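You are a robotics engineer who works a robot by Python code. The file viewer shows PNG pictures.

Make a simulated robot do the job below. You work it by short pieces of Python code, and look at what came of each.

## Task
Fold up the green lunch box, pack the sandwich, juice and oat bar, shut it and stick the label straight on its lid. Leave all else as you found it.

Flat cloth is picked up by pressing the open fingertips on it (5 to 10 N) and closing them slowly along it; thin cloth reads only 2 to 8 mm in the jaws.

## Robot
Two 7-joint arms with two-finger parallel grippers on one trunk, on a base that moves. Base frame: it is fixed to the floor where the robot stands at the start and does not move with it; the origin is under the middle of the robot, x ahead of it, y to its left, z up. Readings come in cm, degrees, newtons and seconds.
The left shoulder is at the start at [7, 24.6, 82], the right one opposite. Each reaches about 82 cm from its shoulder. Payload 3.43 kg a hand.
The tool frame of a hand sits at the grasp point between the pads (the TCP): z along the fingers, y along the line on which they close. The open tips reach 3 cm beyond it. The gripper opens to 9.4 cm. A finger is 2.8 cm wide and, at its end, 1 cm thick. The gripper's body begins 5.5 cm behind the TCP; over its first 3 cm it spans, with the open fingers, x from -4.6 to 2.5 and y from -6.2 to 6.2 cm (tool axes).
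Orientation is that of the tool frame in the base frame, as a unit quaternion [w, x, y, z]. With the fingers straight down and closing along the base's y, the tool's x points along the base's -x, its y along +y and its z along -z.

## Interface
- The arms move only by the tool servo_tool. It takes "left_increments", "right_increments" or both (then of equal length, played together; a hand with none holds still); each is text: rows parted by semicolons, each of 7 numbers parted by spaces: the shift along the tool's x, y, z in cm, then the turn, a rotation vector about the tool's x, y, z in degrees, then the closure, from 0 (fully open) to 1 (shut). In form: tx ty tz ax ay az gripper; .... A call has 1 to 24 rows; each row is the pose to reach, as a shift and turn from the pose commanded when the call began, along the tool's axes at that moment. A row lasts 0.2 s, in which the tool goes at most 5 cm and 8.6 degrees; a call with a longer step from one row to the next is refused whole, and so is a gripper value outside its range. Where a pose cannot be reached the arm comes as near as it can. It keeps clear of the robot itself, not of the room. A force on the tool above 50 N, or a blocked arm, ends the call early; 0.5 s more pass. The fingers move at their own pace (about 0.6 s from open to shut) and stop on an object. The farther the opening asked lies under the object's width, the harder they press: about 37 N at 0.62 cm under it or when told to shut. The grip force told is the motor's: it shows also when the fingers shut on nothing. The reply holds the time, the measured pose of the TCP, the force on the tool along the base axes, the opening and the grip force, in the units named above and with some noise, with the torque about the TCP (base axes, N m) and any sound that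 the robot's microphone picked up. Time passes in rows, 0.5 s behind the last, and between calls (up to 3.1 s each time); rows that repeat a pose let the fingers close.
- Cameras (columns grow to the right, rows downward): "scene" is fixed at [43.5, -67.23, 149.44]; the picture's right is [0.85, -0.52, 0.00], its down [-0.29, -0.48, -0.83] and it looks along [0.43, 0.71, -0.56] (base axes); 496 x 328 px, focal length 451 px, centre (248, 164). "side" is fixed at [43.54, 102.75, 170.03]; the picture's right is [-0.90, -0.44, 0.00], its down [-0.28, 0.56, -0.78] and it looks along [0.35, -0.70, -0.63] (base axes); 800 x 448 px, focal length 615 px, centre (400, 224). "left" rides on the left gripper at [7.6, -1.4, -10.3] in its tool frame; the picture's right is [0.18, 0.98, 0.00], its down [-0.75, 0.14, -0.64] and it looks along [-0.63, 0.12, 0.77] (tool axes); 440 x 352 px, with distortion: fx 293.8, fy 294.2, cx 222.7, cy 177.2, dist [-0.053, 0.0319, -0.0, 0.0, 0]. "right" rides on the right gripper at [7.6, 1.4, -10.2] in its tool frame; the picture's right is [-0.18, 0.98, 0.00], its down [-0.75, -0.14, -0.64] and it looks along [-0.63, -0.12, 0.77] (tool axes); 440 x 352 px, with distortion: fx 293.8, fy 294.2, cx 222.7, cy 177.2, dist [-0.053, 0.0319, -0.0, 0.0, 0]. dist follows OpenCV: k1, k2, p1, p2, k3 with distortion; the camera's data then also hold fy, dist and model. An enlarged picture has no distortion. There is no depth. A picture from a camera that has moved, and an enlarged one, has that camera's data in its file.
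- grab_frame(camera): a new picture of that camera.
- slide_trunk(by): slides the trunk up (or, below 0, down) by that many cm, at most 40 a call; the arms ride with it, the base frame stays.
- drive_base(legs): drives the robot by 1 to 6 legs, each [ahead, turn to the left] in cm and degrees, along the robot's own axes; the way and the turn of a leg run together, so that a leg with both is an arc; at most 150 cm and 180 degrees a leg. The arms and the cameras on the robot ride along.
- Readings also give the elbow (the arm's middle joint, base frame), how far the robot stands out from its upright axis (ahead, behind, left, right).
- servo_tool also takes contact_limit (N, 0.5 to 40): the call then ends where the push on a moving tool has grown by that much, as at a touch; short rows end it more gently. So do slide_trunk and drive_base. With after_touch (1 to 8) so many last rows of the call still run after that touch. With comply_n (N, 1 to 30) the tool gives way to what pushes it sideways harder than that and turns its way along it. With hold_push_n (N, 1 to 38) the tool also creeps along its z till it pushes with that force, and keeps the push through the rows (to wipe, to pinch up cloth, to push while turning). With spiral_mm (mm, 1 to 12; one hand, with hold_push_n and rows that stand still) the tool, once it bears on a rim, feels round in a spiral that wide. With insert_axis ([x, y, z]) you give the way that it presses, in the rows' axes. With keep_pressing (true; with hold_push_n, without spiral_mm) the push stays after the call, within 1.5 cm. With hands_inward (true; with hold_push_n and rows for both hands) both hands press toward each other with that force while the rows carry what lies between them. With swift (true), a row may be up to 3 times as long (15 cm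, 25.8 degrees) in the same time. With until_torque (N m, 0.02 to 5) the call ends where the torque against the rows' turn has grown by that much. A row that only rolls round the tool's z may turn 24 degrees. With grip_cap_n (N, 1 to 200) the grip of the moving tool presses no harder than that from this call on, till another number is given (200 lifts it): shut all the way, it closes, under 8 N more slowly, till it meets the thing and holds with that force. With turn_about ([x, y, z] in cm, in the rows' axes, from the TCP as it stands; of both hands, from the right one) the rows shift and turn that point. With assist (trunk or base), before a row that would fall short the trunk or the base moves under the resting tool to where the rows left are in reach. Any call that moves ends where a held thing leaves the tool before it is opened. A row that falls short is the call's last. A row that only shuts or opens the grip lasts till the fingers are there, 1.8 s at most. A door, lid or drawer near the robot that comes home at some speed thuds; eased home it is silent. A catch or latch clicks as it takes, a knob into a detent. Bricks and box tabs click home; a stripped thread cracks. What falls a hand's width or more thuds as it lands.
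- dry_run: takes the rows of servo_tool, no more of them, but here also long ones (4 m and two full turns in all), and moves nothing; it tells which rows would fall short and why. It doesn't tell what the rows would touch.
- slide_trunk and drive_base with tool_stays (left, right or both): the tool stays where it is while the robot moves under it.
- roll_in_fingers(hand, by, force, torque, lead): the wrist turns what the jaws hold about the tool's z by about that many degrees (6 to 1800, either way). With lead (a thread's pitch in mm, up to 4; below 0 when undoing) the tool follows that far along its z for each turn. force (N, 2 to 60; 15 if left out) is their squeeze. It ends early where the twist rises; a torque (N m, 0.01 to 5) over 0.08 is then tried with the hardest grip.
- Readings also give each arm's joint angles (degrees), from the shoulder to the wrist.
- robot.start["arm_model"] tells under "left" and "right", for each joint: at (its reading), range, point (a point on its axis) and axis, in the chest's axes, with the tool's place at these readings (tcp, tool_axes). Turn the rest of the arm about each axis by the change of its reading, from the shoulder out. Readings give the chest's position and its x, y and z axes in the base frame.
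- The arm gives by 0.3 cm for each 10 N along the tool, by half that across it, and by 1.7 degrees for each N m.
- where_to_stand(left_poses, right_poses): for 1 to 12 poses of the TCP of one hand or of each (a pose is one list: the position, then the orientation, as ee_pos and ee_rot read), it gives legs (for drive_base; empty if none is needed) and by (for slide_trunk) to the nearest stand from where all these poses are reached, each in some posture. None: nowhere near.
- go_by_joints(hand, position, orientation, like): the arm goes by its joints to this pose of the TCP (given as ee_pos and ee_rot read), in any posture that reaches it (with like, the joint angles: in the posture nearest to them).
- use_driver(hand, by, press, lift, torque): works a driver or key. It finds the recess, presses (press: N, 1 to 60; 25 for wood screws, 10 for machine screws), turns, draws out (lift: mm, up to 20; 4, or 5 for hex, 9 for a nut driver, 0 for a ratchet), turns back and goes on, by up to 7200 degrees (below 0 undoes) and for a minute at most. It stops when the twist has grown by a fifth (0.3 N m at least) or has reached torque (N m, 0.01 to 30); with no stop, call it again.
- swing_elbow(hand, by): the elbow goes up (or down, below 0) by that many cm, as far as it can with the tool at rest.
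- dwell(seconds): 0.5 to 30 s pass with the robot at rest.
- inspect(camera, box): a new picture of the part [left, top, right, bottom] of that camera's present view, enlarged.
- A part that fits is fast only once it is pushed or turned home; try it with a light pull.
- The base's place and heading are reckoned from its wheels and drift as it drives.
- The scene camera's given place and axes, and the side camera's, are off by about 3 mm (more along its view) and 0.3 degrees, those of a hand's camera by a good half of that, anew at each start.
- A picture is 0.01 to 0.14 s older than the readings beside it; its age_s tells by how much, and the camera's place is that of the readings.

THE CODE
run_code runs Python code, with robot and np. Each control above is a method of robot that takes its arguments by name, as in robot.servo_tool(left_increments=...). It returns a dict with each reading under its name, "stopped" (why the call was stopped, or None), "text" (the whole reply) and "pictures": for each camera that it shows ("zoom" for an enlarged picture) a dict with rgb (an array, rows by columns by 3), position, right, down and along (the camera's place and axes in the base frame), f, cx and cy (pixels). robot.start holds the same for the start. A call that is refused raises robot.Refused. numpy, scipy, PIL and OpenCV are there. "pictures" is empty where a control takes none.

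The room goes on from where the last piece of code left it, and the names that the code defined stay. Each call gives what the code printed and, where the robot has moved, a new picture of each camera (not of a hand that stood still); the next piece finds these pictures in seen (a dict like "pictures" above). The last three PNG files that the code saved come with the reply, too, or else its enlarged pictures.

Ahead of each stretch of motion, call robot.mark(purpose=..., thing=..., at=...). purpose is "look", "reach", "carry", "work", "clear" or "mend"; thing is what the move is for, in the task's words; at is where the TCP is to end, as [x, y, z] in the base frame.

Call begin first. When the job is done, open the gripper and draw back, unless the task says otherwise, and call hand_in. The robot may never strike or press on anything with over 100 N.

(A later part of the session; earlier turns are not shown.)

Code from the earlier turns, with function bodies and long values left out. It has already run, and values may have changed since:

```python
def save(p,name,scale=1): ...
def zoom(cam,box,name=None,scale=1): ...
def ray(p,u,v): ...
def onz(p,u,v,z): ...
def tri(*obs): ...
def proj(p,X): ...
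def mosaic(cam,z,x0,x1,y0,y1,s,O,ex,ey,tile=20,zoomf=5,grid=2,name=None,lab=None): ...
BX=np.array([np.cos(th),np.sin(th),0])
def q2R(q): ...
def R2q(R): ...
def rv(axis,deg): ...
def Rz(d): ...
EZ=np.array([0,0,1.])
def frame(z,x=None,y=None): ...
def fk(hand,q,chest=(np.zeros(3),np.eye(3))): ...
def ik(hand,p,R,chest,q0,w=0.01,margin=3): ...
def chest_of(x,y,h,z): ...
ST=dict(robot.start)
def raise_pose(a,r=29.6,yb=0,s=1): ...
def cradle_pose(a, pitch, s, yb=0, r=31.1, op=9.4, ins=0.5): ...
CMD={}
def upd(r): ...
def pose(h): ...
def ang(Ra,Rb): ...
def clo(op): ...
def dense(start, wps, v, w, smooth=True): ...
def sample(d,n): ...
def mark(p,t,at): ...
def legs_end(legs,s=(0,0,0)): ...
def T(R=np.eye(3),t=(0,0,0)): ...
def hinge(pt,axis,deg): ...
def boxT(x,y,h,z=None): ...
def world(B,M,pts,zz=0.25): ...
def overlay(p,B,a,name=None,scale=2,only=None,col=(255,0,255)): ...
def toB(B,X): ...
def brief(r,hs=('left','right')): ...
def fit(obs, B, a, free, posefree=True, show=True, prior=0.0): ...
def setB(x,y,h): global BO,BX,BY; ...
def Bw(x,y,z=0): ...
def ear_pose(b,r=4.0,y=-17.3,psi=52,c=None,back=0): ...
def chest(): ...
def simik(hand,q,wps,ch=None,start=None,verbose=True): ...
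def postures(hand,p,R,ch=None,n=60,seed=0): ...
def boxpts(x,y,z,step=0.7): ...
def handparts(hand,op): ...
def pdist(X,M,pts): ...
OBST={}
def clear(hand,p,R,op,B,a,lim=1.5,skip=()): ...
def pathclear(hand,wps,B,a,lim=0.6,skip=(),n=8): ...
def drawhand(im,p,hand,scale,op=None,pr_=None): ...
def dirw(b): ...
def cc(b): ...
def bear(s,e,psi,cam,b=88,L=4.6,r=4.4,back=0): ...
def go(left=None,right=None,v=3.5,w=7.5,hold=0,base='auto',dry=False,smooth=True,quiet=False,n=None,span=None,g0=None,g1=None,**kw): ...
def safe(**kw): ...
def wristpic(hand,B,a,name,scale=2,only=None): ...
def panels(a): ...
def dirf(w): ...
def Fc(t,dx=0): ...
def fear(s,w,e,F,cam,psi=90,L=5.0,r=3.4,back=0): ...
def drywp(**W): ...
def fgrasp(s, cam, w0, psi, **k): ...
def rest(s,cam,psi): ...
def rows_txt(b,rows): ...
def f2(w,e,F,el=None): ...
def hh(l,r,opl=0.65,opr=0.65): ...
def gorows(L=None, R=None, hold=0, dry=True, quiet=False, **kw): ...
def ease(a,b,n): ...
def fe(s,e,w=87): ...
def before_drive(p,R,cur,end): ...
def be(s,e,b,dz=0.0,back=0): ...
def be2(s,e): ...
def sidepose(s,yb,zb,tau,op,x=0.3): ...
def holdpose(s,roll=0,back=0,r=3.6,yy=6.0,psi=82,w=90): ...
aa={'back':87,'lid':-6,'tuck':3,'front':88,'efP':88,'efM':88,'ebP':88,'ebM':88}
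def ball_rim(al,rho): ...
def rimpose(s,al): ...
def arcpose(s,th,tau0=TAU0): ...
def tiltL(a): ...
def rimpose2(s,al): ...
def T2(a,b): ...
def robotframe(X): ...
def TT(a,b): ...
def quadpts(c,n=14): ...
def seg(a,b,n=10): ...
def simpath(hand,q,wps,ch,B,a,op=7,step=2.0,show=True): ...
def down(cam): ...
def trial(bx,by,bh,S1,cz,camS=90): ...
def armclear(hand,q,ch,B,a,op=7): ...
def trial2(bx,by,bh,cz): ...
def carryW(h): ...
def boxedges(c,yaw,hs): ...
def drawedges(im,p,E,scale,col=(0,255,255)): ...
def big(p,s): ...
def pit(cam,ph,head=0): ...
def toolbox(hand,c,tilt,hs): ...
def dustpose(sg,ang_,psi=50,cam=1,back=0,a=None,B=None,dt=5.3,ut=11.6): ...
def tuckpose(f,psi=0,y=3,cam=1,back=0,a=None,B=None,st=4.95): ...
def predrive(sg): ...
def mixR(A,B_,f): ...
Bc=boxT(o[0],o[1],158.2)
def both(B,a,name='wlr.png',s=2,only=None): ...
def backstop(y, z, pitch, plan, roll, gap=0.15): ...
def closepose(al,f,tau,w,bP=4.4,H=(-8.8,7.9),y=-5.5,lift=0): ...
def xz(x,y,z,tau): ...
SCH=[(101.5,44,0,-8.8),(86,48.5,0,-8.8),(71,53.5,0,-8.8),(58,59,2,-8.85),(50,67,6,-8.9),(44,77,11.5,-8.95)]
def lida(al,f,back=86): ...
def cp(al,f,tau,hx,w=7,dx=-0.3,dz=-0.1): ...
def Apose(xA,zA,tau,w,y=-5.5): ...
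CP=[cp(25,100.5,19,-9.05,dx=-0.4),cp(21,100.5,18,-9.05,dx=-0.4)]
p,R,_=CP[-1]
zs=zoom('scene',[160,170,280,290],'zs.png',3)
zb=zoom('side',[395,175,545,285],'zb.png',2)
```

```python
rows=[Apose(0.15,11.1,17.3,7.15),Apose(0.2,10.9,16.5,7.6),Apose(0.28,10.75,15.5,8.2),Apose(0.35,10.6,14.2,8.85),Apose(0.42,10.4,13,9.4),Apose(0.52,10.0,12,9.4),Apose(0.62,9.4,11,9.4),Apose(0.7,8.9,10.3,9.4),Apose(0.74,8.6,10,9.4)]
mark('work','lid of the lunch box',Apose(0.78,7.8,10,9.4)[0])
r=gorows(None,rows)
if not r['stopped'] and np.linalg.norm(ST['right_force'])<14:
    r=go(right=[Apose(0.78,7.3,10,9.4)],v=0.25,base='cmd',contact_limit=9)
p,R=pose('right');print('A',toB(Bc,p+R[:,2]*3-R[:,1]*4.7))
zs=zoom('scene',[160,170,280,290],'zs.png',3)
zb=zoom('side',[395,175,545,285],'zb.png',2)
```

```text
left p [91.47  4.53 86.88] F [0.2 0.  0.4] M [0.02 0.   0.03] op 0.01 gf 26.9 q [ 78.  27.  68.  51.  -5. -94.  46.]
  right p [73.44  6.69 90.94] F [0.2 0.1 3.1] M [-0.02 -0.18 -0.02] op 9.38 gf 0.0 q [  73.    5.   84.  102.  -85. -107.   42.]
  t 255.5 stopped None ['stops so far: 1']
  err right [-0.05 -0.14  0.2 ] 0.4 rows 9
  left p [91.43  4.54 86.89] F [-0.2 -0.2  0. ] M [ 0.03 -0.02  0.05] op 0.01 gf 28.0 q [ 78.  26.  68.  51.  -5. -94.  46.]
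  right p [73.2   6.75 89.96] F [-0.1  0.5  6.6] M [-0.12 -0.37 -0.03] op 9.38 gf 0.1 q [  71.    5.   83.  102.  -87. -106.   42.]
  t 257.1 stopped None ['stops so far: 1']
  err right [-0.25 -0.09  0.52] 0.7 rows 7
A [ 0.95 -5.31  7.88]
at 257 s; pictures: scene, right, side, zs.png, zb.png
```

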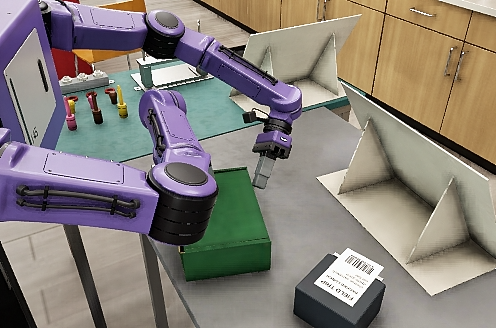

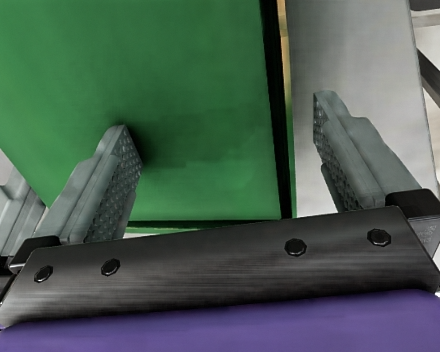

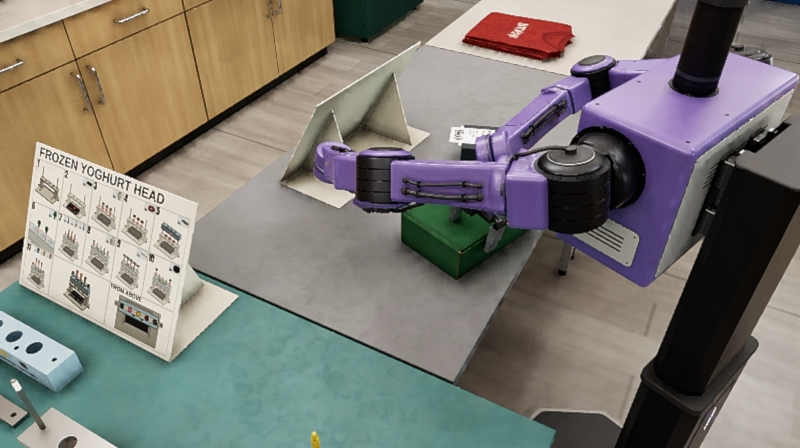

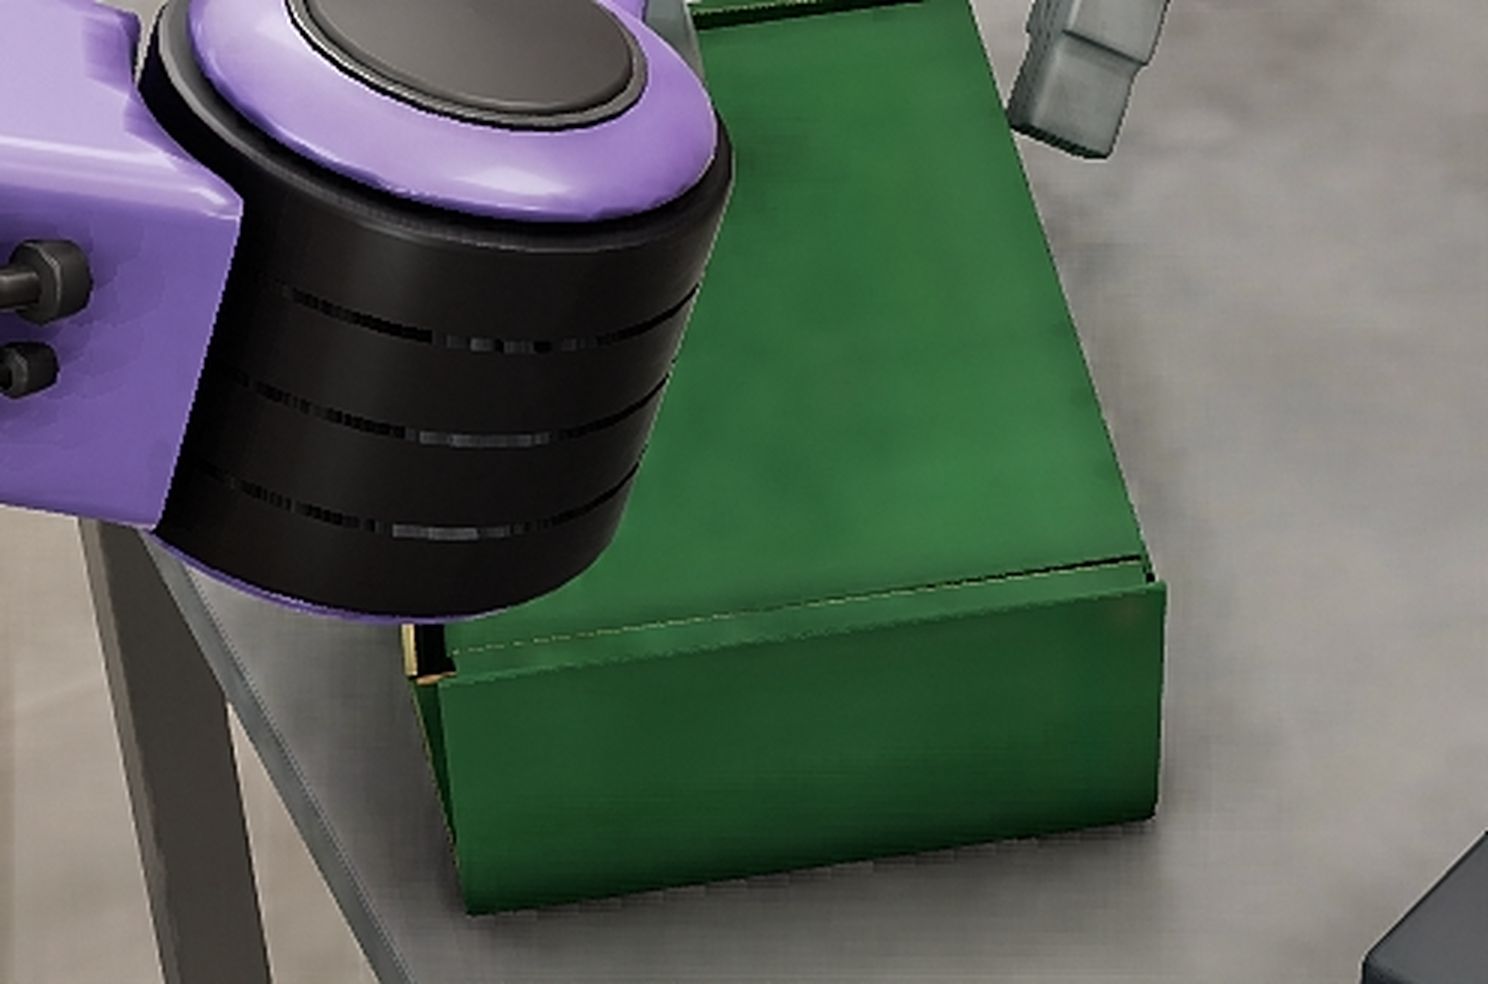

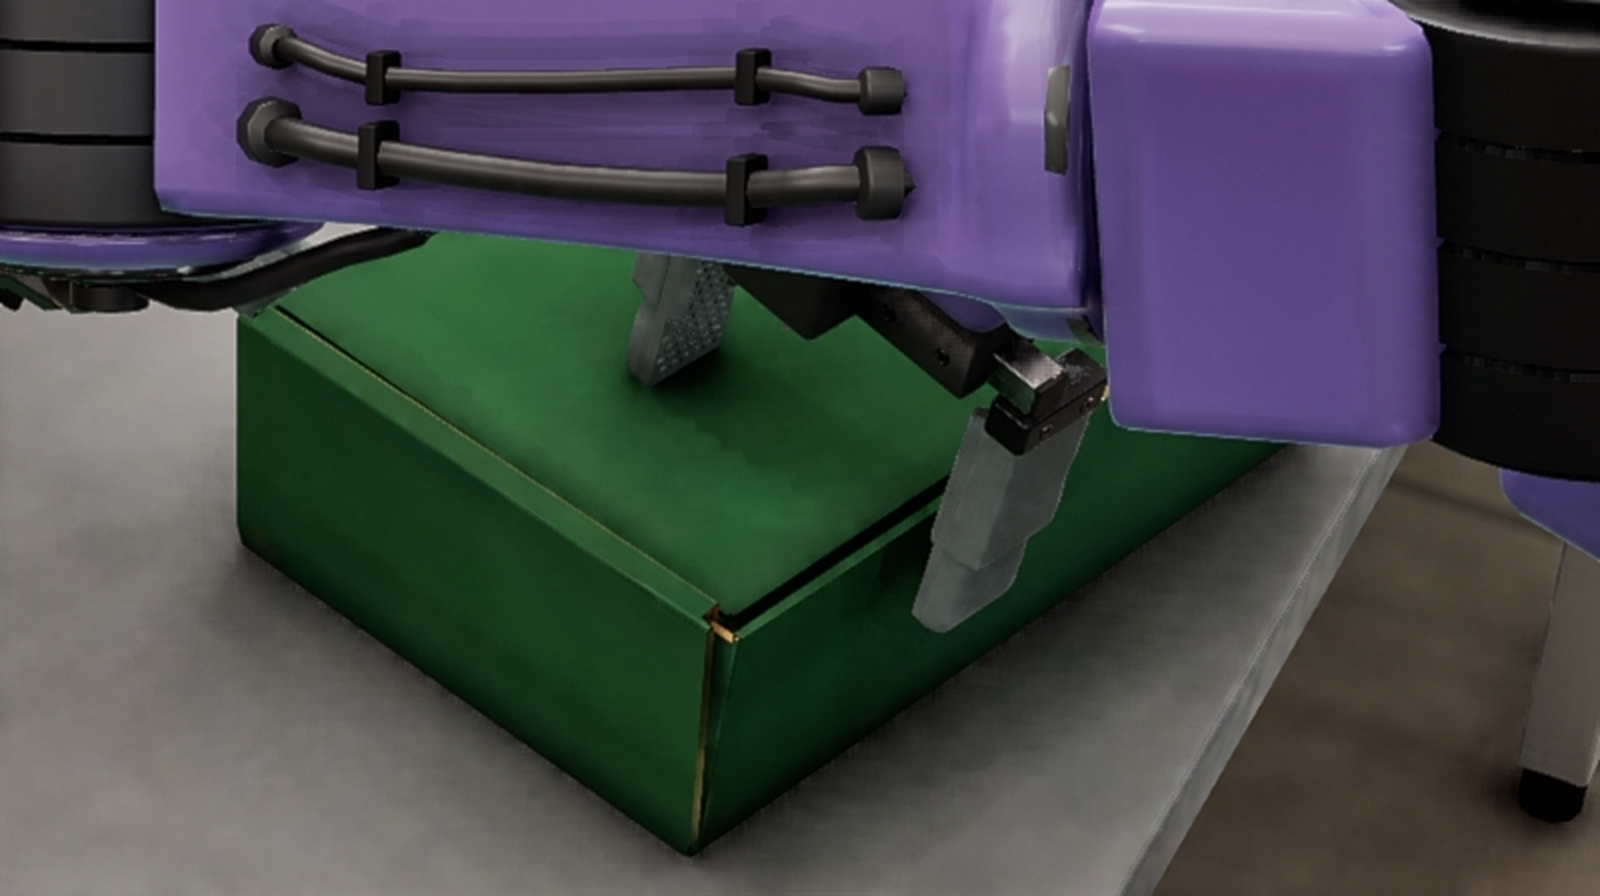

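```python
OFF=np.array([-0.35,-0.15,-0.45])
FL=np.array([92.39,-23.9,87.82])+OFF;LAM=18.05
def labframe(org,hd_s,incl=0):
    # columns: s (free end -> text end), t (left edge -> right edge), n (up); incl>0: text end lower
    s=np.array([np.cos(np.radians(hd_s)),np.sin(np.radians(hd_s)),0]);t=np.cross(EZ,s)
    M=np.stack([s,t,EZ],1);return T(rv(t,incl)@M,org)
LF0=labframe(FL,180+LAM);print(LF0.round(2))
def labgrip(gam,si=1.9,ti=1.65,cam=1):
    c,s=np.cos(np.radians(gam)),np.sin(np.radians(gam));z=np.array([s,c,0]);x=np.array([c,-s,0])
    tip=np.array([si,ti,0])-1.4*x
    return T(frame(z,x=cam*x),tip-3*z)
def PR(M): return M[:3,3],M[:3,:3]
aC=dict(aa,back=88,lid=92,tuck=85,front=86)
OBST['disp']=(LF0@T(t=(8.4,3.8,-3.7)),np.array([5.4,5.3,3.7]));OBST['bar']=(LF0@T(t=(2.75,3.8,-0.25)),np.array([0.4,5.1,0.22]))
print(OBST['disp'][0][:3,3])
for gam in(20,26):
  for cam in(1,-1):
    G=labgrip(gam,cam=cam);p,R=PR(LF0@G)
    print('gam',gam,'cam',cam,p.round(1),R[:,2].round(2),clear('left',p,R,2.0,Bc,aC,2.5))
    for cz in(112,108):
        ch=chest_of(36.84,12.11,-22.3,cz);q,e=ik('left',p,R,ch,[70,26,68,51,-5,-94,80 if cam>0 else -80]);print('   cz',cz,q.round(),round(e,2),fk('left',q,ch)[2][3].round(),{k:round(float(v),1) for k,v in armclear('left',q,ch,Bc,aC,2).items() if v<4 and 'hand' not in k})
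        if e<0.1 and cz==108:
            for nm,org,hd in(('N',Bw(-4.5,-3.8,15),158.2),('T',Bw(4.5,3.8,15),-21.8)):
                M=labframe(org,hd,38)@G
                mid=labframe((FL+org)/2+[0,0,7],(198+hd+(360 if nm=='T' else 0))/2,45)@G
                q2=simpath('left',q,[PR(labframe(FL+[-4,-1.3,8],198,45)@G),PR(mid),PR(M)],ch,Bc,aC,op=0.1)
                print('      ',nm,clear('left',*PR(M),0.1,Bc,aC,3))
```

```text
2.1, array([ 79., -11.,  98.])), 'hand-back': (0.7, array([ 92., -23.,  88.])), 'hand-lid': (0.7, array([ 91., -24.,  90.])), 'hand-duP': (1.7, array([ 91., -24.,  90.])), 'hand-sP': (2.2, array([ 91., -24.,  92.])), 'hand-iP': (2.1, array([ 91., -24.,  92.])), 'hand-disp': (0.9, array([ 92., -23.,  88.]))}
       T [('rail', 'front', 2.2), ('rail', 'lid', 2.1), ('rail', 'tuck', 2.2), ('rail', 'efP', 2.7), ('rail', 'duP', 2.8), ('rail', 'sP', 2.6), ('rail', 'iP', 2.5)]
gam 20 cam -1 [ 92.2 -23.3  87.4] [-0.03 -1.    0.  ] [('f+', 'disp', 1.5), ('f+', 'bar', 1.1), ('f-', 'disp', 1.1), ('f-', 'bar', 0.7), ('rail', 'table', 1.2), ('wrist', 'table', 2.1), ('wrist', 'back', 2.2), ('wrist', 'lid', 2.3)]
   cz 112 [  42.   -3.  144.   50.  -56.  -47. -169.] 0.78 [71. 21. 92.] {'up-front': 1.8, 'up-lid': 3.0, 'up-tuck': 3.4, 'up-duM': 3.5, 'up-sM': 1.8, 'up-iM': 2.5, 'fore-front': -0.7, 'fore-back': -3.7, 'fore-lid': -3.8, 'fore-tuck': -0.2, 'fore-duM': -2.4, 'fore-sM': -2.1, 'fore-iM': -2.4, 'elb-front': 0.8, 'elb-lid': 2.0, 'elb-tuck': 2.4, 'elb-duM': 2.5, 'elb-sM': 0.8, 'elb-iM': 1.5}
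   cz 108 [  47.    3.  133.   55.  -46.  -40. -169.] 0.09 [73. 23. 90.] {'up-front': 2.2, 'up-lid': 3.4, 'up-tuck': 3.8, 'up-duM': 3.6, 'up-sM': 2.0, 'up-iM': 2.7, 'fore-front': 0.2, 'fore-back': -3.8, 'fore-lid': -4.8, 'fore-tuck': 0.8, 'fore-duM': -4.0, 'fore-sM': -4.2, 'fore-iM': -4.2, 'elb-front': 1.2, 'elb-lid': 2.4, 'elb-tuck': 2.8, 'elb-duM': 2.6, 'elb-sM': 1.0, 'elb-iM': 1.7}
   q [  43.   44.  138.   98.  -23.  -87. -172.] elb [75. 43. 93.] err 1.12 margin (0, 7) {'up-front': (2.5, array([ 92., -23.,  88.])), 'up-lid': (3.6, array([ 92., -23.,  88.])), 'up-duM': (3.8, array([ 92., -23.,  88.])), 'up-sM': (2.2, array([ 92., -23.,  88.])), 'up-iM': (3.0, array([ 92., -23.,  88.])), 'fore-front': (0.5, array([ 92., -23.,  88.])), 'fore-back': (-3.8, array([ 92., -23.,  88.])), 'fore-lid': (-4.3, array([ 92., -23.,  88.])), 'fore-tuck': (1.0, array([ 92., -23.,  88.])), 'fore-duM': (-3.6, array([ 92., -23.,  88.])), 'fore-sM': (-3.8, array([ 92., -23.,  88.])), 'fore-iM': (-3.8, array([ 92., -23.,  88.])), 'elb-front': (1.5, array([ 92., -23.,  88.])), 'elb-lid': (2.6, array([ 92., -23.,  88.])), 'elb-tuck': (3.1, array([ 92., -23.,  88.])), 'elb-duM': (2.8, array([ 92., -23.,  88.])), 'elb-sM': (1.2, array([ 92., -23.,  88.])), 'elb-iM': (2.0, array([ 92., -23.,  88.])), 'hand-back': (2.0, array([ 91., -24.,  90.])), 'hand-lid': (2.0, array([83.,  2., 95.])), 'hand-duM': (2.4, array([83.,  2., 95.])), 'hand-sM': (2.5, array([83.,  2., 95.])), 'hand-iM': (2.6, array([83.,  2., 95.])), 'hand-disp': (0.9, array([ 91., -24.,  90.]))}
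       N [('rail', 'back', 2.2), ('rail', 'lid', 2.1), ('rail', 'ebM', 2.8), ('rail', 'duM', 2.4), ('rail', 'sM', 2.6), ('rail', 'iM', 2.5)]
   q [ -57.  -23.  128.  100. -164. -164.   86.] elb [31. 27. 89.] err 49.29 margin (0, 5) {'up-front': (-0.4, array([ 79., -11.,  98.])), 'up-lid': (1.1, array([ 79., -11.,  98.])), 'up-tuck': (1.3, array([ 79., -11.,  98.])), 'up-duM': (1.7, array([ 79., -11.,  98.])), 'up-sM': (-0.1, array([ 79., -11.,  98.])), 'up-iM': (0.5, array([ 79., -11.,  98.])), 'fore-front': (-0.2, array([ 80., -12.,  98.])), 'fore-back': (-3.7, array([ 92., -23.,  88.])), 'fore-lid': (-4.3, array([ 92., -23.,  88.])), 'fore-tuck': (1.0, array([ 92., -23.,  88.])), 'fore-duP': (3.3, array([72., -4., 96.])), 'fore-sP': (1.2, array([72., -4., 96.])), 'fore-iP': (2.0, array([72., -4., 96.])), 'fore-duM': (-3.6, array([ 92., -23.,  88.])), 'fore-sM': (-3.8, array([ 92., -23.,  88.])), 'fore-iM': (-3.8, array([ 92., -23.,  88.])), 'fore-torso': (-5.0, array([71., -3., 95.])), 'elb-front': (-1.4, array([ 79., -11.,  98.])), 'elb-lid': (0.1, array([ 79., -11.,  98.])), 'elb-tuck': (0.3, array([ 79., -11.,  98.])), 'elb-duM': (0.7, array([ 79., -11.,  98.])), 'elb-sM': (-1.1, array([ 79., -11.,  98.])), 'elb-iM': (-0.5, array([ 79., -11.,  98.])), 'elb-torso': (-7.5, array([71., -3., 95.])), 'hand-front': (0.0, array([74., -5., 97.])), 'hand-back': (2.2, array([ 92., -23.,  88.])), 'hand-lid': (0.0, array([75., -6., 97.])), 'hand-tuck': (0.0, array([74., -5., 97.])), 'hand-duP': (0.0, array([74., -5., 97.])), 'hand-sP': (0.0, array([75., -6., 97.])), 'hand-iP': (0.0, array([75., -6., 97.])), 'hand-disp': (1.2, array([ 91., -24.,  90.])), 'hand-torso': (0.0, array([71., -3., 95.]))}
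       T [('rail', 'front', 2.2), ('rail', 'lid', 2.1), ('rail', 'tuck', 2.2), ('rail', 'efP', 2.7), ('rail', 'duP', 2.8), ('rail', 'sP', 2.6), ('rail', 'iP', 2.5)]
gam 26 cam 1 [ 92.5 -23.4  87.4] [-0.14 -0.99  0.  ] [('f+', 'disp', 1.1), ('f+', 'bar', 0.7), ('f-', 'disp', 1.5), ('f-', 'bar', 1.1), ('rail', 'table', 1.2), ('wrist', 'table', 2.1), ('cam', 'back', 1.6), ('cam', 'lid', 1.8)]
   cz 112 [ 59.   0. 108.  34.  -1. -52.  -9.] 0.04 [75. 20. 98.] {'fore-back': -1.9, 'fore-lid': -2.0, 'fore-duM': -0.4, 'fore-sM': 0.0, 'fore-iM': -0.3}
   cz 108 [ 60.   5. 111.  45. -10. -46.  -3.] 0.04 [76. 22. 94.] {'up-sM': 3.8, 'fore-front': 3.9, 'fore-back': -3.1, 'fore-lid': -3.2, 'fore-tuck': 3.9, 'fore-duM': -2.3, 'fore-sM': -1.9, 'fore-iM': -2.2, 'elb-front': 3.2, 'elb-lid': 3.7, 'elb-duM': 3.8, 'elb-sM': 2.8, 'elb-iM': 3.3}
   q [ 74.  51.  99.  94.  -3. -81.  -9.] elb [ 79.  44. 103.] err 0.0 margin (29, 2) {'fore-back': (-2.5, array([ 92., -24.,  88.])), 'fore-lid': (-2.7, array([ 92., -24.,  88.])), 'fore-duM': (-1.8, array([ 92., -24.,  88.])), 'fore-sM': (-1.5, array([ 92., -24.,  88.])), 'fore-iM': (-1.8, array([ 92., -24.,  88.])), 'elb-front': (3.6, array([ 92., -24.,  88.])), 'elb-sM': (3.2, array([ 92., -24.,  88.])), 'elb-iM': (3.8, array([ 92., -24.,  88.])), 'hand-back': (1.4, array([ 91., -24.,  90.])), 'hand-lid': (1.5, array([ 91., -24.,  90.])), 'hand-duP': (2.6, array([ 90., -24.,  91.])), 'hand-sP': (3.1, array([ 90., -24.,  91.])), 'hand-iP': (2.9, array([ 90., -24.,  91.])), 'hand-duM': (3.1, array([83.,  2., 95.])), 'hand-sM': (3.5, array([83.,  2., 95.])), 'hand-iM': (3.3, array([83.,  2., 95.])), 'hand-disp': (0.8, array([ 92., -24.,  88.]))}
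       N [('rail', 'back', 2.7), ('rail', 'lid', 2.6)]
   q [130. -23.  55.  89.  48. 156. -32.] elb [ 67.  12. 123.] err 5.35 margin (0, 2) {'fore-back': (-2.5, array([ 92., -24.,  88.])), 'fore-lid': (-2.6, array([ 92., -24.,  88.])), 'fore-duM': (-1.8, array([ 92., -24.,  88.])), 'fore-sM': (-1.5, array([ 92., -24.,  88.])), 'fore-iM': (-1.7, array([ 92., -24.,  88.])), 'fore-torso': (-3.0, array([ 81., -12.,  99.])), 'elb-front': (3.6, array([ 92., -24.,  88.])), 'elb-sM': (3.2, array([ 92., -24.,  88.])), 'elb-iM': (3.7, array([ 92., -24.,  88.])), 'elb-torso': (-5.5, array([ 81., -12.,  99.])), 'hand-back': (1.8, array([ 92., -24.,  90.])), 'hand-lid': (1.8, array([ 92., -24.,  90.])), 'hand-duP': (3.2, array([ 91., -24.,  92.])), 'hand-sP': (3.7, array([ 91., -24.,  92.])), 'hand-iP': (3.5, array([ 91., -24.,  92.])), 'hand-disp': (0.9, array([ 92., -24.,  88.]))}
       T [('rail', 'front', 2.7), ('rail', 'lid', 2.9), ('rail', 'tuck', 3.0)]
gam 26 cam -1 [ 92.5 -23.4  87.4] [-0.14 -0.99  0.  ] [('f+', 'disp', 1.5), ('f+', 'bar', 1.1), ('f-', 'disp', 1.1), ('f-', 'bar', 0.7), ('rail', 'table', 1.2), ('wrist', 'table', 2.1)]
   cz 112 [  47.   -4.  144.   42.  -50.  -57. -169.] 1.2 [72. 20. 94.] {'up-front': 1.9, 'up-lid': 2.8, 'up-tuck': 3.2, 'up-duM': 3.2, 'up-sM': 1.8, 'up-iM': 2.4, 'fore-front': 1.2, 'fore-back': -2.5, 'fore-lid': -2.7, 'fore-tuck': 1.2, 'fore-duM': -1.2, 'fore-sM': -0.9, 'fore-iM': -1.2, 'elb-front': 0.9, 'elb-lid': 1.8, 'elb-tuck': 2.2, 'elb-duM': 2.2, 'elb-sM': 0.8, 'elb-iM': 1.4}
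   cz 108 [  51.   -1.  136.   45.  -42.  -53. -169.] 0.12 [74. 21. 91.] {'up-front': 0.9, 'up-lid': 1.8, 'up-tuck': 2.3, 'up-duM': 2.1, 'up-sM': 0.6, 'up-iM': 1.3, 'fore-front': 0.5, 'fore-back': -4.1, 'fore-lid': -4.3, 'fore-tuck': 0.7, 'fore-duM': -3.3, 'fore-sM': -3.1, 'fore-iM': -3.3, 'elb-front': -0.1, 'elb-lid': 0.8, 'elb-tuck': 1.3, 'elb-duM': 1.1, 'elb-sM': -0.4, 'elb-iM': 0.3}
at 257 s; pictures: none, as the robot has not moved
```

```python
def short(d,lim=4): return {k:(v[0] if isinstance(v,tuple) else round(float(v),1)) for k,v in d.items() if (v[0] if isinstance(v,tuple) else v)<lim}
ql0=np.array(ST['left_joint angles']);now=np.array([36.84,12.11,-22.3])
G=labgrip(24);pg,Rg=PR(LF0@G)
for fwd,turn,cz in[(0,0,112),(0,0,114),(6,0,116),(9,0,122),(9,0,118),(9,0,114),(6,-10,122),(6,-10,116),(9,-8,122),(9,-8,116),(0,-20,122),(0,-20,116)]:
    S=legs_end([[fwd,turn]],now);ch=chest_of(*S,cz)
    q,e=ik('left',*pose('left'),ch,ql0,w=0.002)
    q=simik('left',q,[(pg+[2,12,7],Rg),(pg-Rg[:,2]*4,Rg),(pg,Rg)],ch,verbose=False);P_=fk('left',q,ch)
    ac=armclear('left',q,ch,Bc,aC,2)
    print(fwd,turn,cz,q.round(),'err',np.linalg.norm(P_[0]-pg).round(2),'elb',P_[2][3].round(),'fore',round(min(v for k,v in ac.items() if k.startswith('fore')),1),'hand',round(min(v for k,v in ac.items() if k.startswith('hand') and 'disp' not in k),1))
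```

```text
0 0 112 [ 59.   3. 105.  39.   2. -47. -12.] err 0.0 elb [76. 21. 98.] fore -2.2 hand 1.6
0 0 114 [ 58.  -1. 106.  32.   3. -51. -14.] err 0.0 elb [75. 20. 99.] fore -1.6 hand 1.6
6 0 116 [ 49.  11. 107.  58.  -3. -37. -20.] err 0.0 elb [80. 24. 98.] fore -2.0 hand 1.6
9 0 122 [ 42.   9. 109.  53.  -1. -41. -27.] err 0.0 elb [ 80.  23. 101.] fore -0.9 hand 1.6
9 0 118 [ 44.  14. 108.  63.  -4. -34. -24.] err 0.0 elb [82. 25. 98.] fore -1.7 hand 1.6
9 0 114 [ 48.  17. 107.  71.  -7. -28. -20.] err 0.0 elb [83. 26. 95.] fore -2.3 hand 1.6
6 -10 122 [ 44.  23. 105.  60.  16. -39. -37.] err 0.0 elb [ 83.  23. 102.] fore -0.2 hand 1.6
6 -10 116 [ 48.  29. 105.  73.  13. -30. -35.] err 0.0 elb [85. 26. 99.] fore -1.2 hand 1.6
9 -8 122 [ 41.  23. 106.  66.  13. -35. -39.] err 0.0 elb [ 84.  24. 102.] fore -0.3 hand 1.6
9 -8 116 [ 45.  30. 106.  79.  10. -26. -36.] err 0.0 elb [86. 26. 98.] fore -1.2 hand 1.6
0 -20 122 [ 49.  31.  99.  55.  35. -46. -40.] err 0.0 elb [ 82.  21. 105.] fore 0.4 hand 1.6
0 -20 116 [ 54.  39.  97.  69.  35. -36. -42.] err 0.0 elb [ 84.  24. 102.] fore -0.2 hand 1.6
at 257 s; pictures: none, as the robot has not moved
```

```python
mark('work','lid of the lunch box',Apose(0.78,7.3,10,8.0)[0])
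r=gorows(None,[Apose(0.78,7.35,10,8.9),Apose(0.78,7.35,10,8.35),Apose(0.78,7.35,10,8.0),Apose(0.78,7.35,10,8.0)])
pr=robot.grab_frame(camera='right')['pictures']['right'];save(pr,'sq.png',2)
pW=Bw(9,13,21);RW_=xz(0,0,0,12)[1]
mark('clear','lid of the lunch box',pW)
pl0,Rl0=CMD['left']
r=safe(right=[Apose(1.1,8.6,10,8.4),Apose(1.6,12.5,11,8.4),(Bw(7.5,3,19.5),RW_,clo(5)),(pW,RW_,clo(2))],left=[(pl0-Rl0[:,2]*2.5,Rl0,1.0),(np.array([97,5,94.]),Rl0,clo(2.4))],v=3.5,base='cmd')
zs=zoom('scene',[160,160,290,290],'zs.png',3)
zb=zoom('side',[395,165,545,285],'zb.png',2)
```

```text
left p [91.26  4.49 87.04] F [ 0.6 -0.7 -0.4] M [0.   0.03 0.  ] op 0.01 gf 27.6 q [ 78.  26.  68.  51.  -5. -94.  46.]
  right p [73.68  6.53 90.01] F [-4.  -1.3  9.3] M [-0.18 -0.2  -0.07] op 8.02 gf 0.0 q [  71.    6.   84.  101.  -87. -106.   41.]
  t 258.1 stopped None ['stops so far: 1']
  err right [-0.41 -0.06  0.4 ] 0.4 rows 4
dry 9 every row is in reach
  left p [96.75  4.84 94.14] F [ 0.1 -0.1 -0.4] M [-0.01 -0.01  0.01] op 2.43 gf 0.1 q [  82.   20.   70.   35.    6. -113.   54.]
  right p [ 63.55  -9.29 101.2 ] F [-0.6  0.2 -0.3] M [ 0.02 -0.02  0.  ] op 2.04 gf 0.0 q [  82.   46.   92.  141.  -71. -114.   42.]
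  t 260.9 stopped None ['stops so far: 1']
  err left [-0.25 -0.16  0.14] 0.3 rows 9
  err right [-0.18 -0.09  0.2 ] 0.3 rows 9
at 261 s; pictures: scene, right, left, side, sq.png, zs.png, zb.png
```

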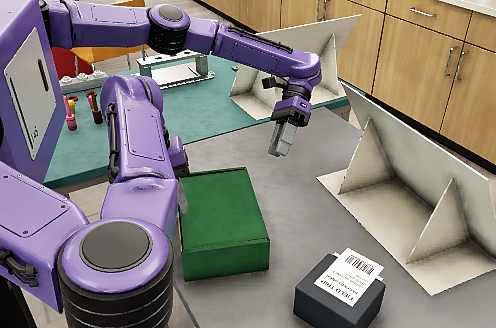

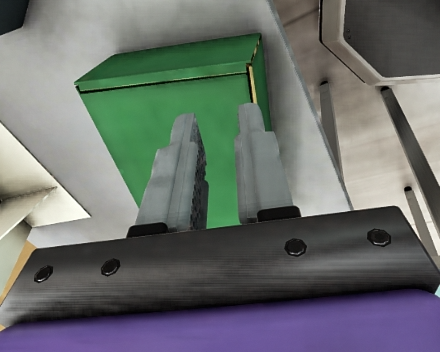

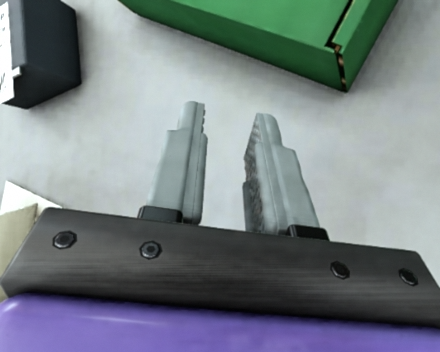

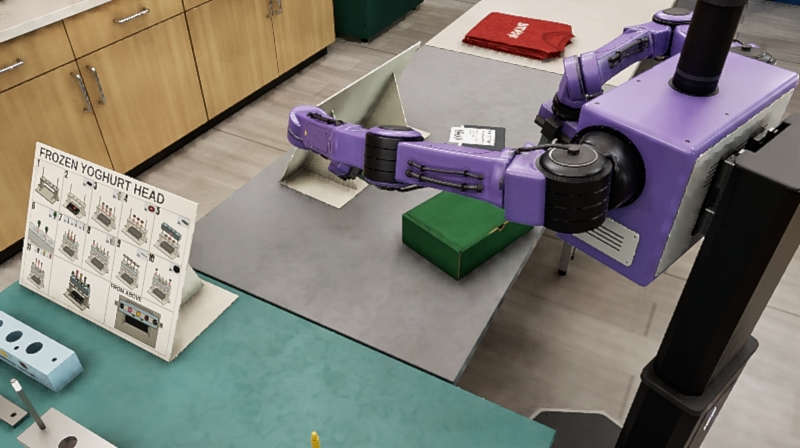

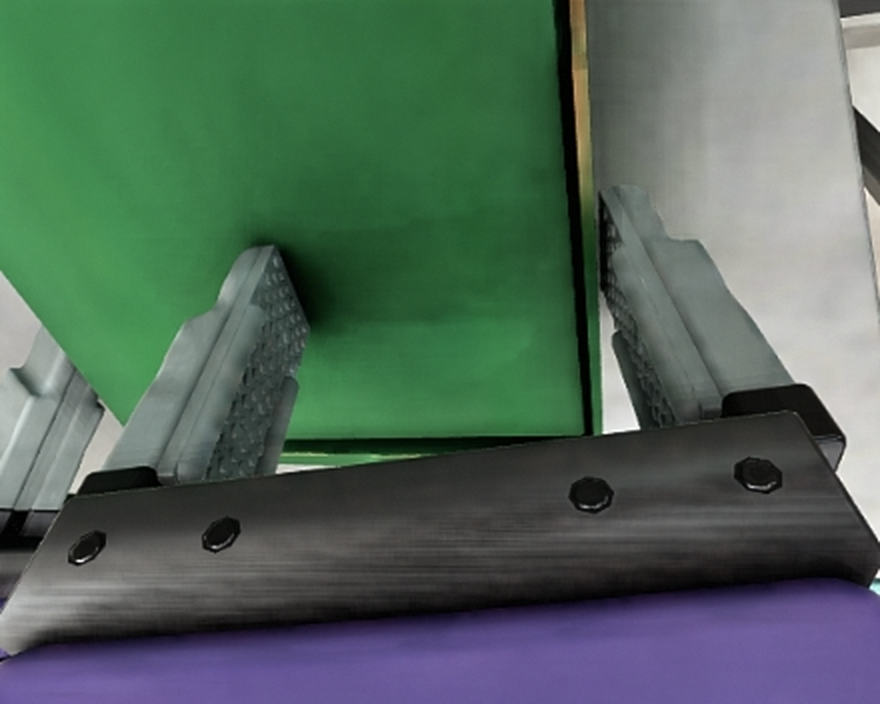

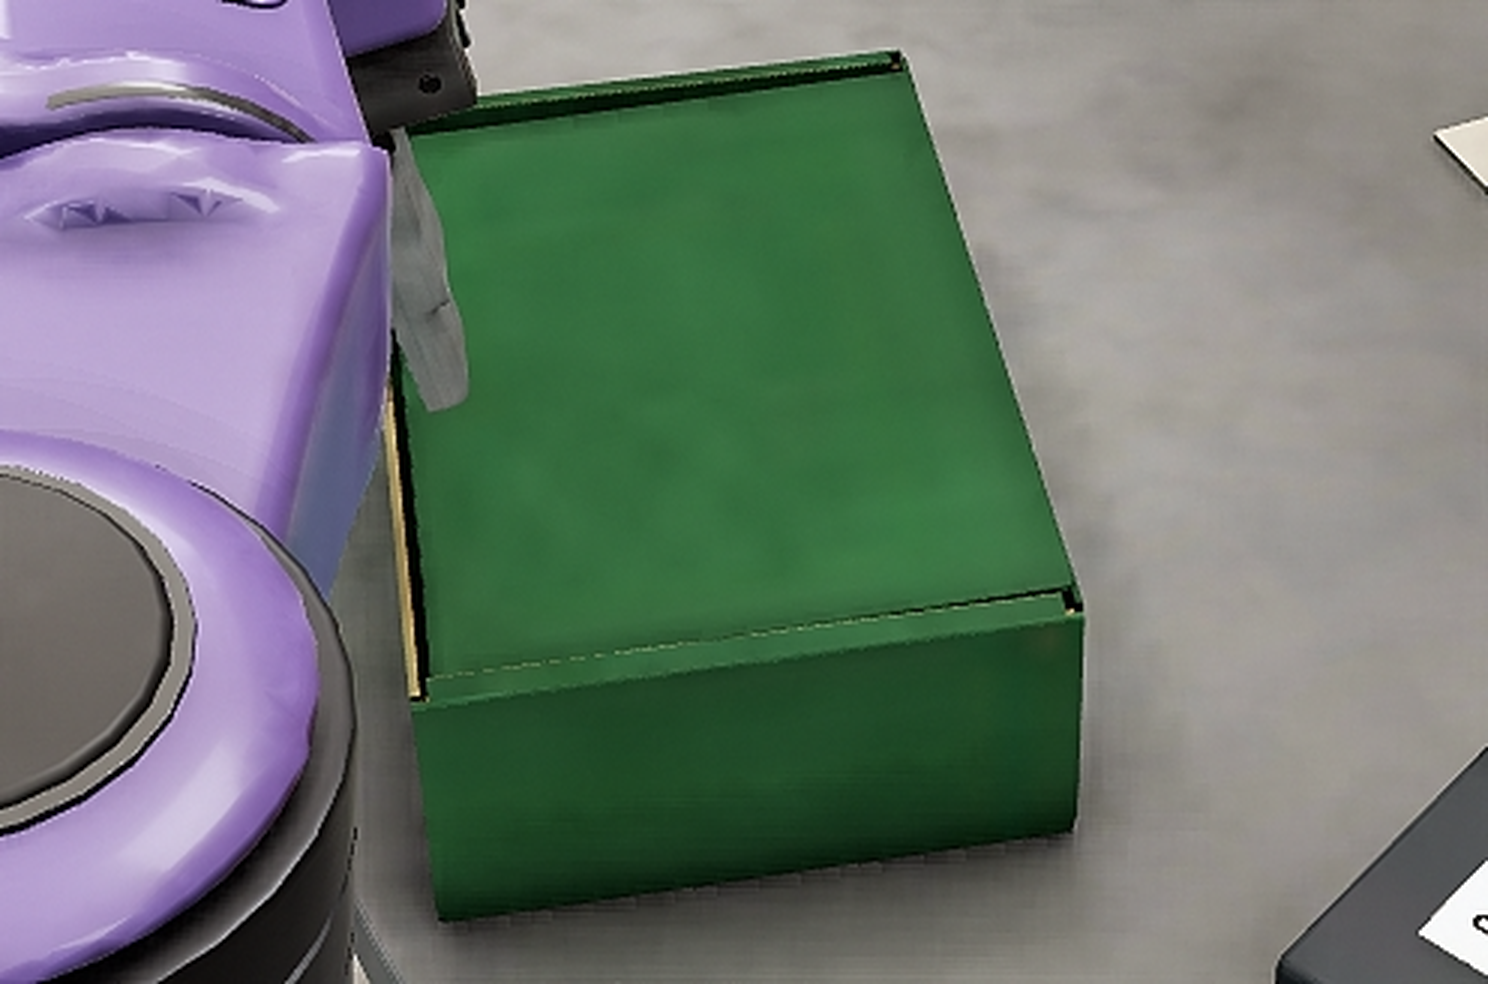

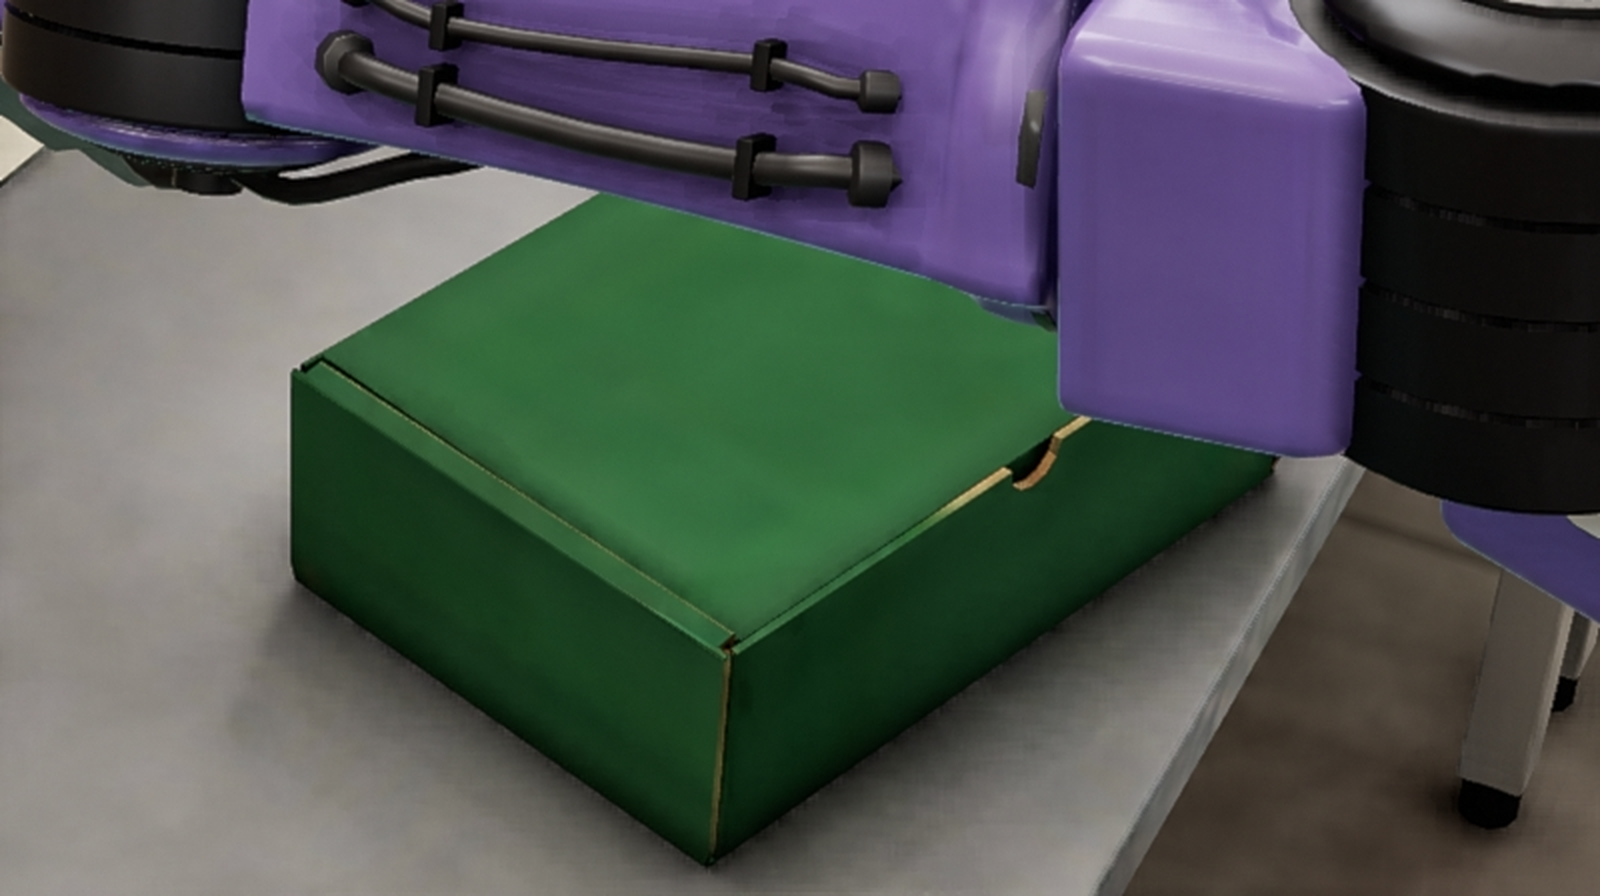

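```python
cs=lambda u,v:onz(zs,u/3,v/3,88.5)
Cn=[onz(zs,411/3,712/3,88.45),onz(zs,1084/3,612/3,88.45),onz(zb,292/2,372/2,88.45),onz(zb,724/2,656/2,88.45)]
print(np.round(Cn,2))
for a,b in((0,1),(3,2),(0,3),(1,2)):
    d=Cn[b]-Cn[a];print(np.linalg.norm(d).round(2),np.degrees(np.arctan2(d[1],d[0])).round(1))
print(np.mean(Cn,0))
# elbow family at the grasp
def family(hand,p,R,ch,q0,n=14,step=8):
    out=[]
    for sg in(1,-1):
        q=np.array(q0,float)
        for i in range(n):
            qq=q.copy();qq[2]+=sg*step;q2,e=ik(hand,p,R,ch,qq,w=0.01)
            if e>0.1: break
            q=q2;out.append(q.copy())
    return sorted(out,key=lambda q:q[2])
for cz in(110,107):
    ch=chest_of(36.84,12.11,-22.3,cz);q,e=ik('left',pg,Rg,ch,[80,5,70,45,30,-60,-20])
    for q in family('left',pg,Rg,ch,q,n=30,step=14)[::5]:
        ac=armclear('left',q,ch,Bc,aC,2);print(cz,q.round(),fk('left',q,ch)[2][3].round(),'fore',round(min(v for k,v in ac.items() if k.startswith('fore')),1))
```

```text
[[ 64.21  -9.4   88.45]
 [ 80.3  -15.12  88.45]
 [ 89.56   9.19  88.45]
 [ 73.77  15.09  88.45]]
17.08 -19.6
16.86 -20.5
26.29 68.7
26.01 69.2
[76.96 -0.06 88.45]
110 [ 92. -20.  -2.  44. 140. -78. -26.] [ 74.  13. 108.] fore 0.2
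110 [ 92. -20.  -2.  44. 140. -78. -26.] [ 74.  13. 108.] fore 0.2
110 [ 92. -20.  -2.  44. 140. -78. -26.] [ 74.  13. 108.] fore 0.2
110 [ 91. -15.  10.  44. 127. -72. -30.] [ 76.  14. 108.] fore 0.3
110 [ 87.  -5.  34.  44.  98. -61. -35.] [ 78.  18. 106.] fore 0.1
110 [ 80.   2.  58.  44.  68. -51. -33.] [ 78.  20. 103.] fore -0.3
110 [ 70.   6.  82.  44.  33. -44. -24.] [ 78.  22. 100.] fore -1.5
110 [ 62.   6. 101.  44.   5. -43. -13.] [77. 22. 97.] fore -2.5
110 [ 54.   3. 122.  44. -23. -46.  -1.] [75. 22. 94.] fore -3.4
110 [ 48.  -3. 140.  44. -46. -52.   8.] [73. 21. 92.] fore -4.0
110 [ 47.  -4. 144.  44. -49. -54.  10.] [72. 20. 92.] fore -4.1
110 [ 47.  -4. 144.  44. -50. -54.  10.] [72. 20. 92.] fore -4.1
107 [ 98. -20.   0.  51. 140. -78. -26.] [ 74.  13. 108.] fore 0.2
107 [ 98. -20.   0.  51. 140. -78. -26.] [ 74.  13. 108.] fore 0.2
107 [ 98. -20.   0.  51. 140. -78. -26.] [ 74.  13. 108.] fore 0.2
107 [ 97. -12.  16.  51. 122. -70. -32.] [ 76.  15. 108.] fore 0.3
107 [ 92.  -2.  38.  51.  95. -57. -36.] [ 78.  19. 106.] fore 0.1
107 [ 84.   5.  60.  51.  66. -47. -34.] [ 79.  22. 102.] fore -0.6
107 [ 73.   9.  82.  51.  33. -40. -23.] [79. 23. 98.] fore -1.9
107 [ 65.   9.  99.  51.   7. -39. -12.] [78. 24. 95.] fore -3.0
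107 [ 57.   7. 116.  51. -19. -41.   1.] [76. 23. 92.] fore -4.0
107 [ 49.   1. 136.  51. -45. -48.  13.] [74. 22. 90.] fore -4.9
107 [ 47.  -2. 143.  51. -53. -52.  16.] [73. 21. 89.] fore -5.0
107 [ 47.  -2. 144.  51. -54. -52.  17.] [72. 21. 89.] fore -5.0
at 261 s; pictures: none, as the robot has not moved
```

```python
setB(76.62,-0.2,159.2);Bc=boxT(76.62,-0.2,159.2);aC=dict(aa,back=89,lid=92,tuck=87,front=89.5)
pl,pr=both(Bc,aC,only=['lid','sP','sM','back','front'])
def gpose(gam,beta,si=1.9,ti=1.65):
    return LF0@T(t=(si,0,0))@T(rv([0,1,0],beta))@T(t=(-si,0,0))@labgrip(gam,si,ti)
for gam,beta in[(26,15),(26,22),(30,18),(30,25)]:
  p,R=PR(gpose(gam,beta))
  print(gam,beta,p.round(1),R[:,2].round(2),clear('left',p,R,2.2,Bc,aC,3))
  for cz in(113,110):
    ch=chest_of(36.84,12.11,-22.3,cz)
    for q0 in([85,0,45,44,85,-55,-20],[75,5,70,44,50,-50,-15],[65,5,95,44,10,-45,0]):
        q,e=ik('left',p,R,ch,q0);ac=armclear('left',q,ch,Bc,aC,2)
        print('    ',cz,q.round(),round(e,2),fk('left',q,ch)[2][3].round(),'fore',round(min(v for k,v in ac.items() if k.startswith('fore')),1),'card',round(min(v for k,v in ac.items() if k.endswith('card')),1))
```

```text
26 15 [ 92.5 -23.5  88. ] [-0.12 -0.99 -0.11] [('f+', 'disp', 1.4), ('f+', 'bar', 0.9), ('f-', 'disp', 1.3), ('f-', 'bar', 1.1), ('rail', 'table', 2.1), ('cam', 'back', 1.9), ('cam', 'lid', 2.0)]
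     113 [ 84.  -4.  41.  41.  80. -54. -43.] 0.01 [ 78.  18. 108.] fore 2.7 card 10.7
     113 [ 75.   3.  68.  41.  43. -45. -36.] 0.01 [ 78.  20. 105.] fore 2.0 card 10.7
     113 [ 64.   4.  96.  41.   2. -43. -21.] 0.01 [ 77.  22. 101.] fore 0.8 card 10.7
     110 [ 89.  -1.  42.  48.  80. -51. -44.] 0.02 [ 78.  19. 107.] fore 2.7 card 10.7
     110 [ 79.   6.  68.  48.  42. -42. -36.] 0.02 [ 79.  22. 103.] fore 1.9 card 10.7
     110 [ 67.   8.  95.  48.   1. -39. -18.] 0.01 [78. 23. 99.] fore 0.3 card 10.7
26 22 [ 92.4 -23.5  88.3] [-0.11 -0.98 -0.16] [('f+', 'disp', 1.5), ('f+', 'bar', 1.0), ('f-', 'disp', 1.2), ('f-', 'bar', 1.1), ('rail', 'table', 2.6), ('cam', 'back', 1.8), ('cam', 'lid', 1.9)]
     113 [ 87.  -3.  40.  45.  79. -50. -50.] 0.02 [ 78.  18. 109.] fore 3.6 card 11.3
     113 [ 77.   4.  67.  45.  40. -40. -41.] 0.02 [ 78.  21. 106.] fore 2.9 card 11.3
     113 [ 66.   6.  94.  45.  -2. -38. -24.] 0.01 [ 77.  22. 101.] fore 1.8 card 11.3
     110 [ 92.  -1.  41.  51.  80. -47. -51.] 0.03 [ 79.  19. 109.] fore 3.6 card 11.3
     110 [ 81.   7.  68.  51.  39. -37. -41.] 0.02 [ 79.  22. 104.] fore 2.7 card 11.3
     110 [ 69.   9.  93.  51.  -4. -35. -21.] 0.02 [ 78.  23. 100.] fore 1.3 card 11.3
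30 18 [ 92.6 -23.6  88.2] [-0.18 -0.97 -0.15] [('f+', 'disp', 1.4), ('f+', 'bar', 1.0), ('f-', 'disp', 1.3), ('f-', 'bar', 1.1), ('rail', 'table', 2.5), ('cam', 'back', 2.8), ('cam', 'lid', 2.9)]
     113 [ 83.  -6.  38.  35.  76. -58. -36.] 0.01 [ 77.  17. 107.] fore 3.8 card 9.7
     113 [ 76.  -0.  64.  35.  41. -52. -30.] 0.01 [ 77.  19. 105.] fore 3.2 card 9.7
     113 [ 67.   1.  94.  35.   3. -50. -18.] 0.01 [ 77.  20. 102.] fore 2.1 card 9.7
     110 [ 89.  -4.  39.  42.  76. -56. -37.] 0.01 [ 78.  18. 107.] fore 3.9 card 9.7
     110 [ 81.   3.  65.  42.  40. -48. -30.] 0.01 [ 79.  20. 104.] fore 3.0 card 9.7
     110 [ 70.   5.  93.  42.   1. -46. -15.] 0.0 [ 78.  22. 100.] fore 1.6 card 9.7
30 25 [ 92.5 -23.6  88.5] [-0.16 -0.96 -0.21] [('f+', 'disp', 1.6), ('f+', 'bar', 1.1), ('f-', 'disp', 1.2), ('f-', 'bar', 1.0), ('cam', 'back', 2.7), ('cam', 'lid', 2.8)]
     113 [ 87.  -5.  37.  40.  75. -53. -43.] 0.01 [ 77.  17. 109.] fore 4.9 card 10.4
     113 [ 79.   2.  63.  40.  38. -45. -36.] 0.01 [ 78.  20. 106.] fore 4.3 card 10.4
     113 [ 69.   4.  92.  41.  -2. -44. -21.] 0.01 [ 77.  21. 102.] fore 3.1 card 10.4
     110 [ 93.  -3.  37.  47.  75. -51. -44.] 0.02 [ 78.  18. 109.] fore 4.8 card 10.4
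     110 [ 83.   4.  64.  47.  37. -42. -35.] 0.02 [ 79.  21. 105.] fore 4.2 card 10.4
     110 [ 72.   7.  90.  47.  -4. -41. -18.] 0.01 [ 78.  22. 101.] fore 2.7 card 10.4
at 261 s; pictures: wlr.png
```

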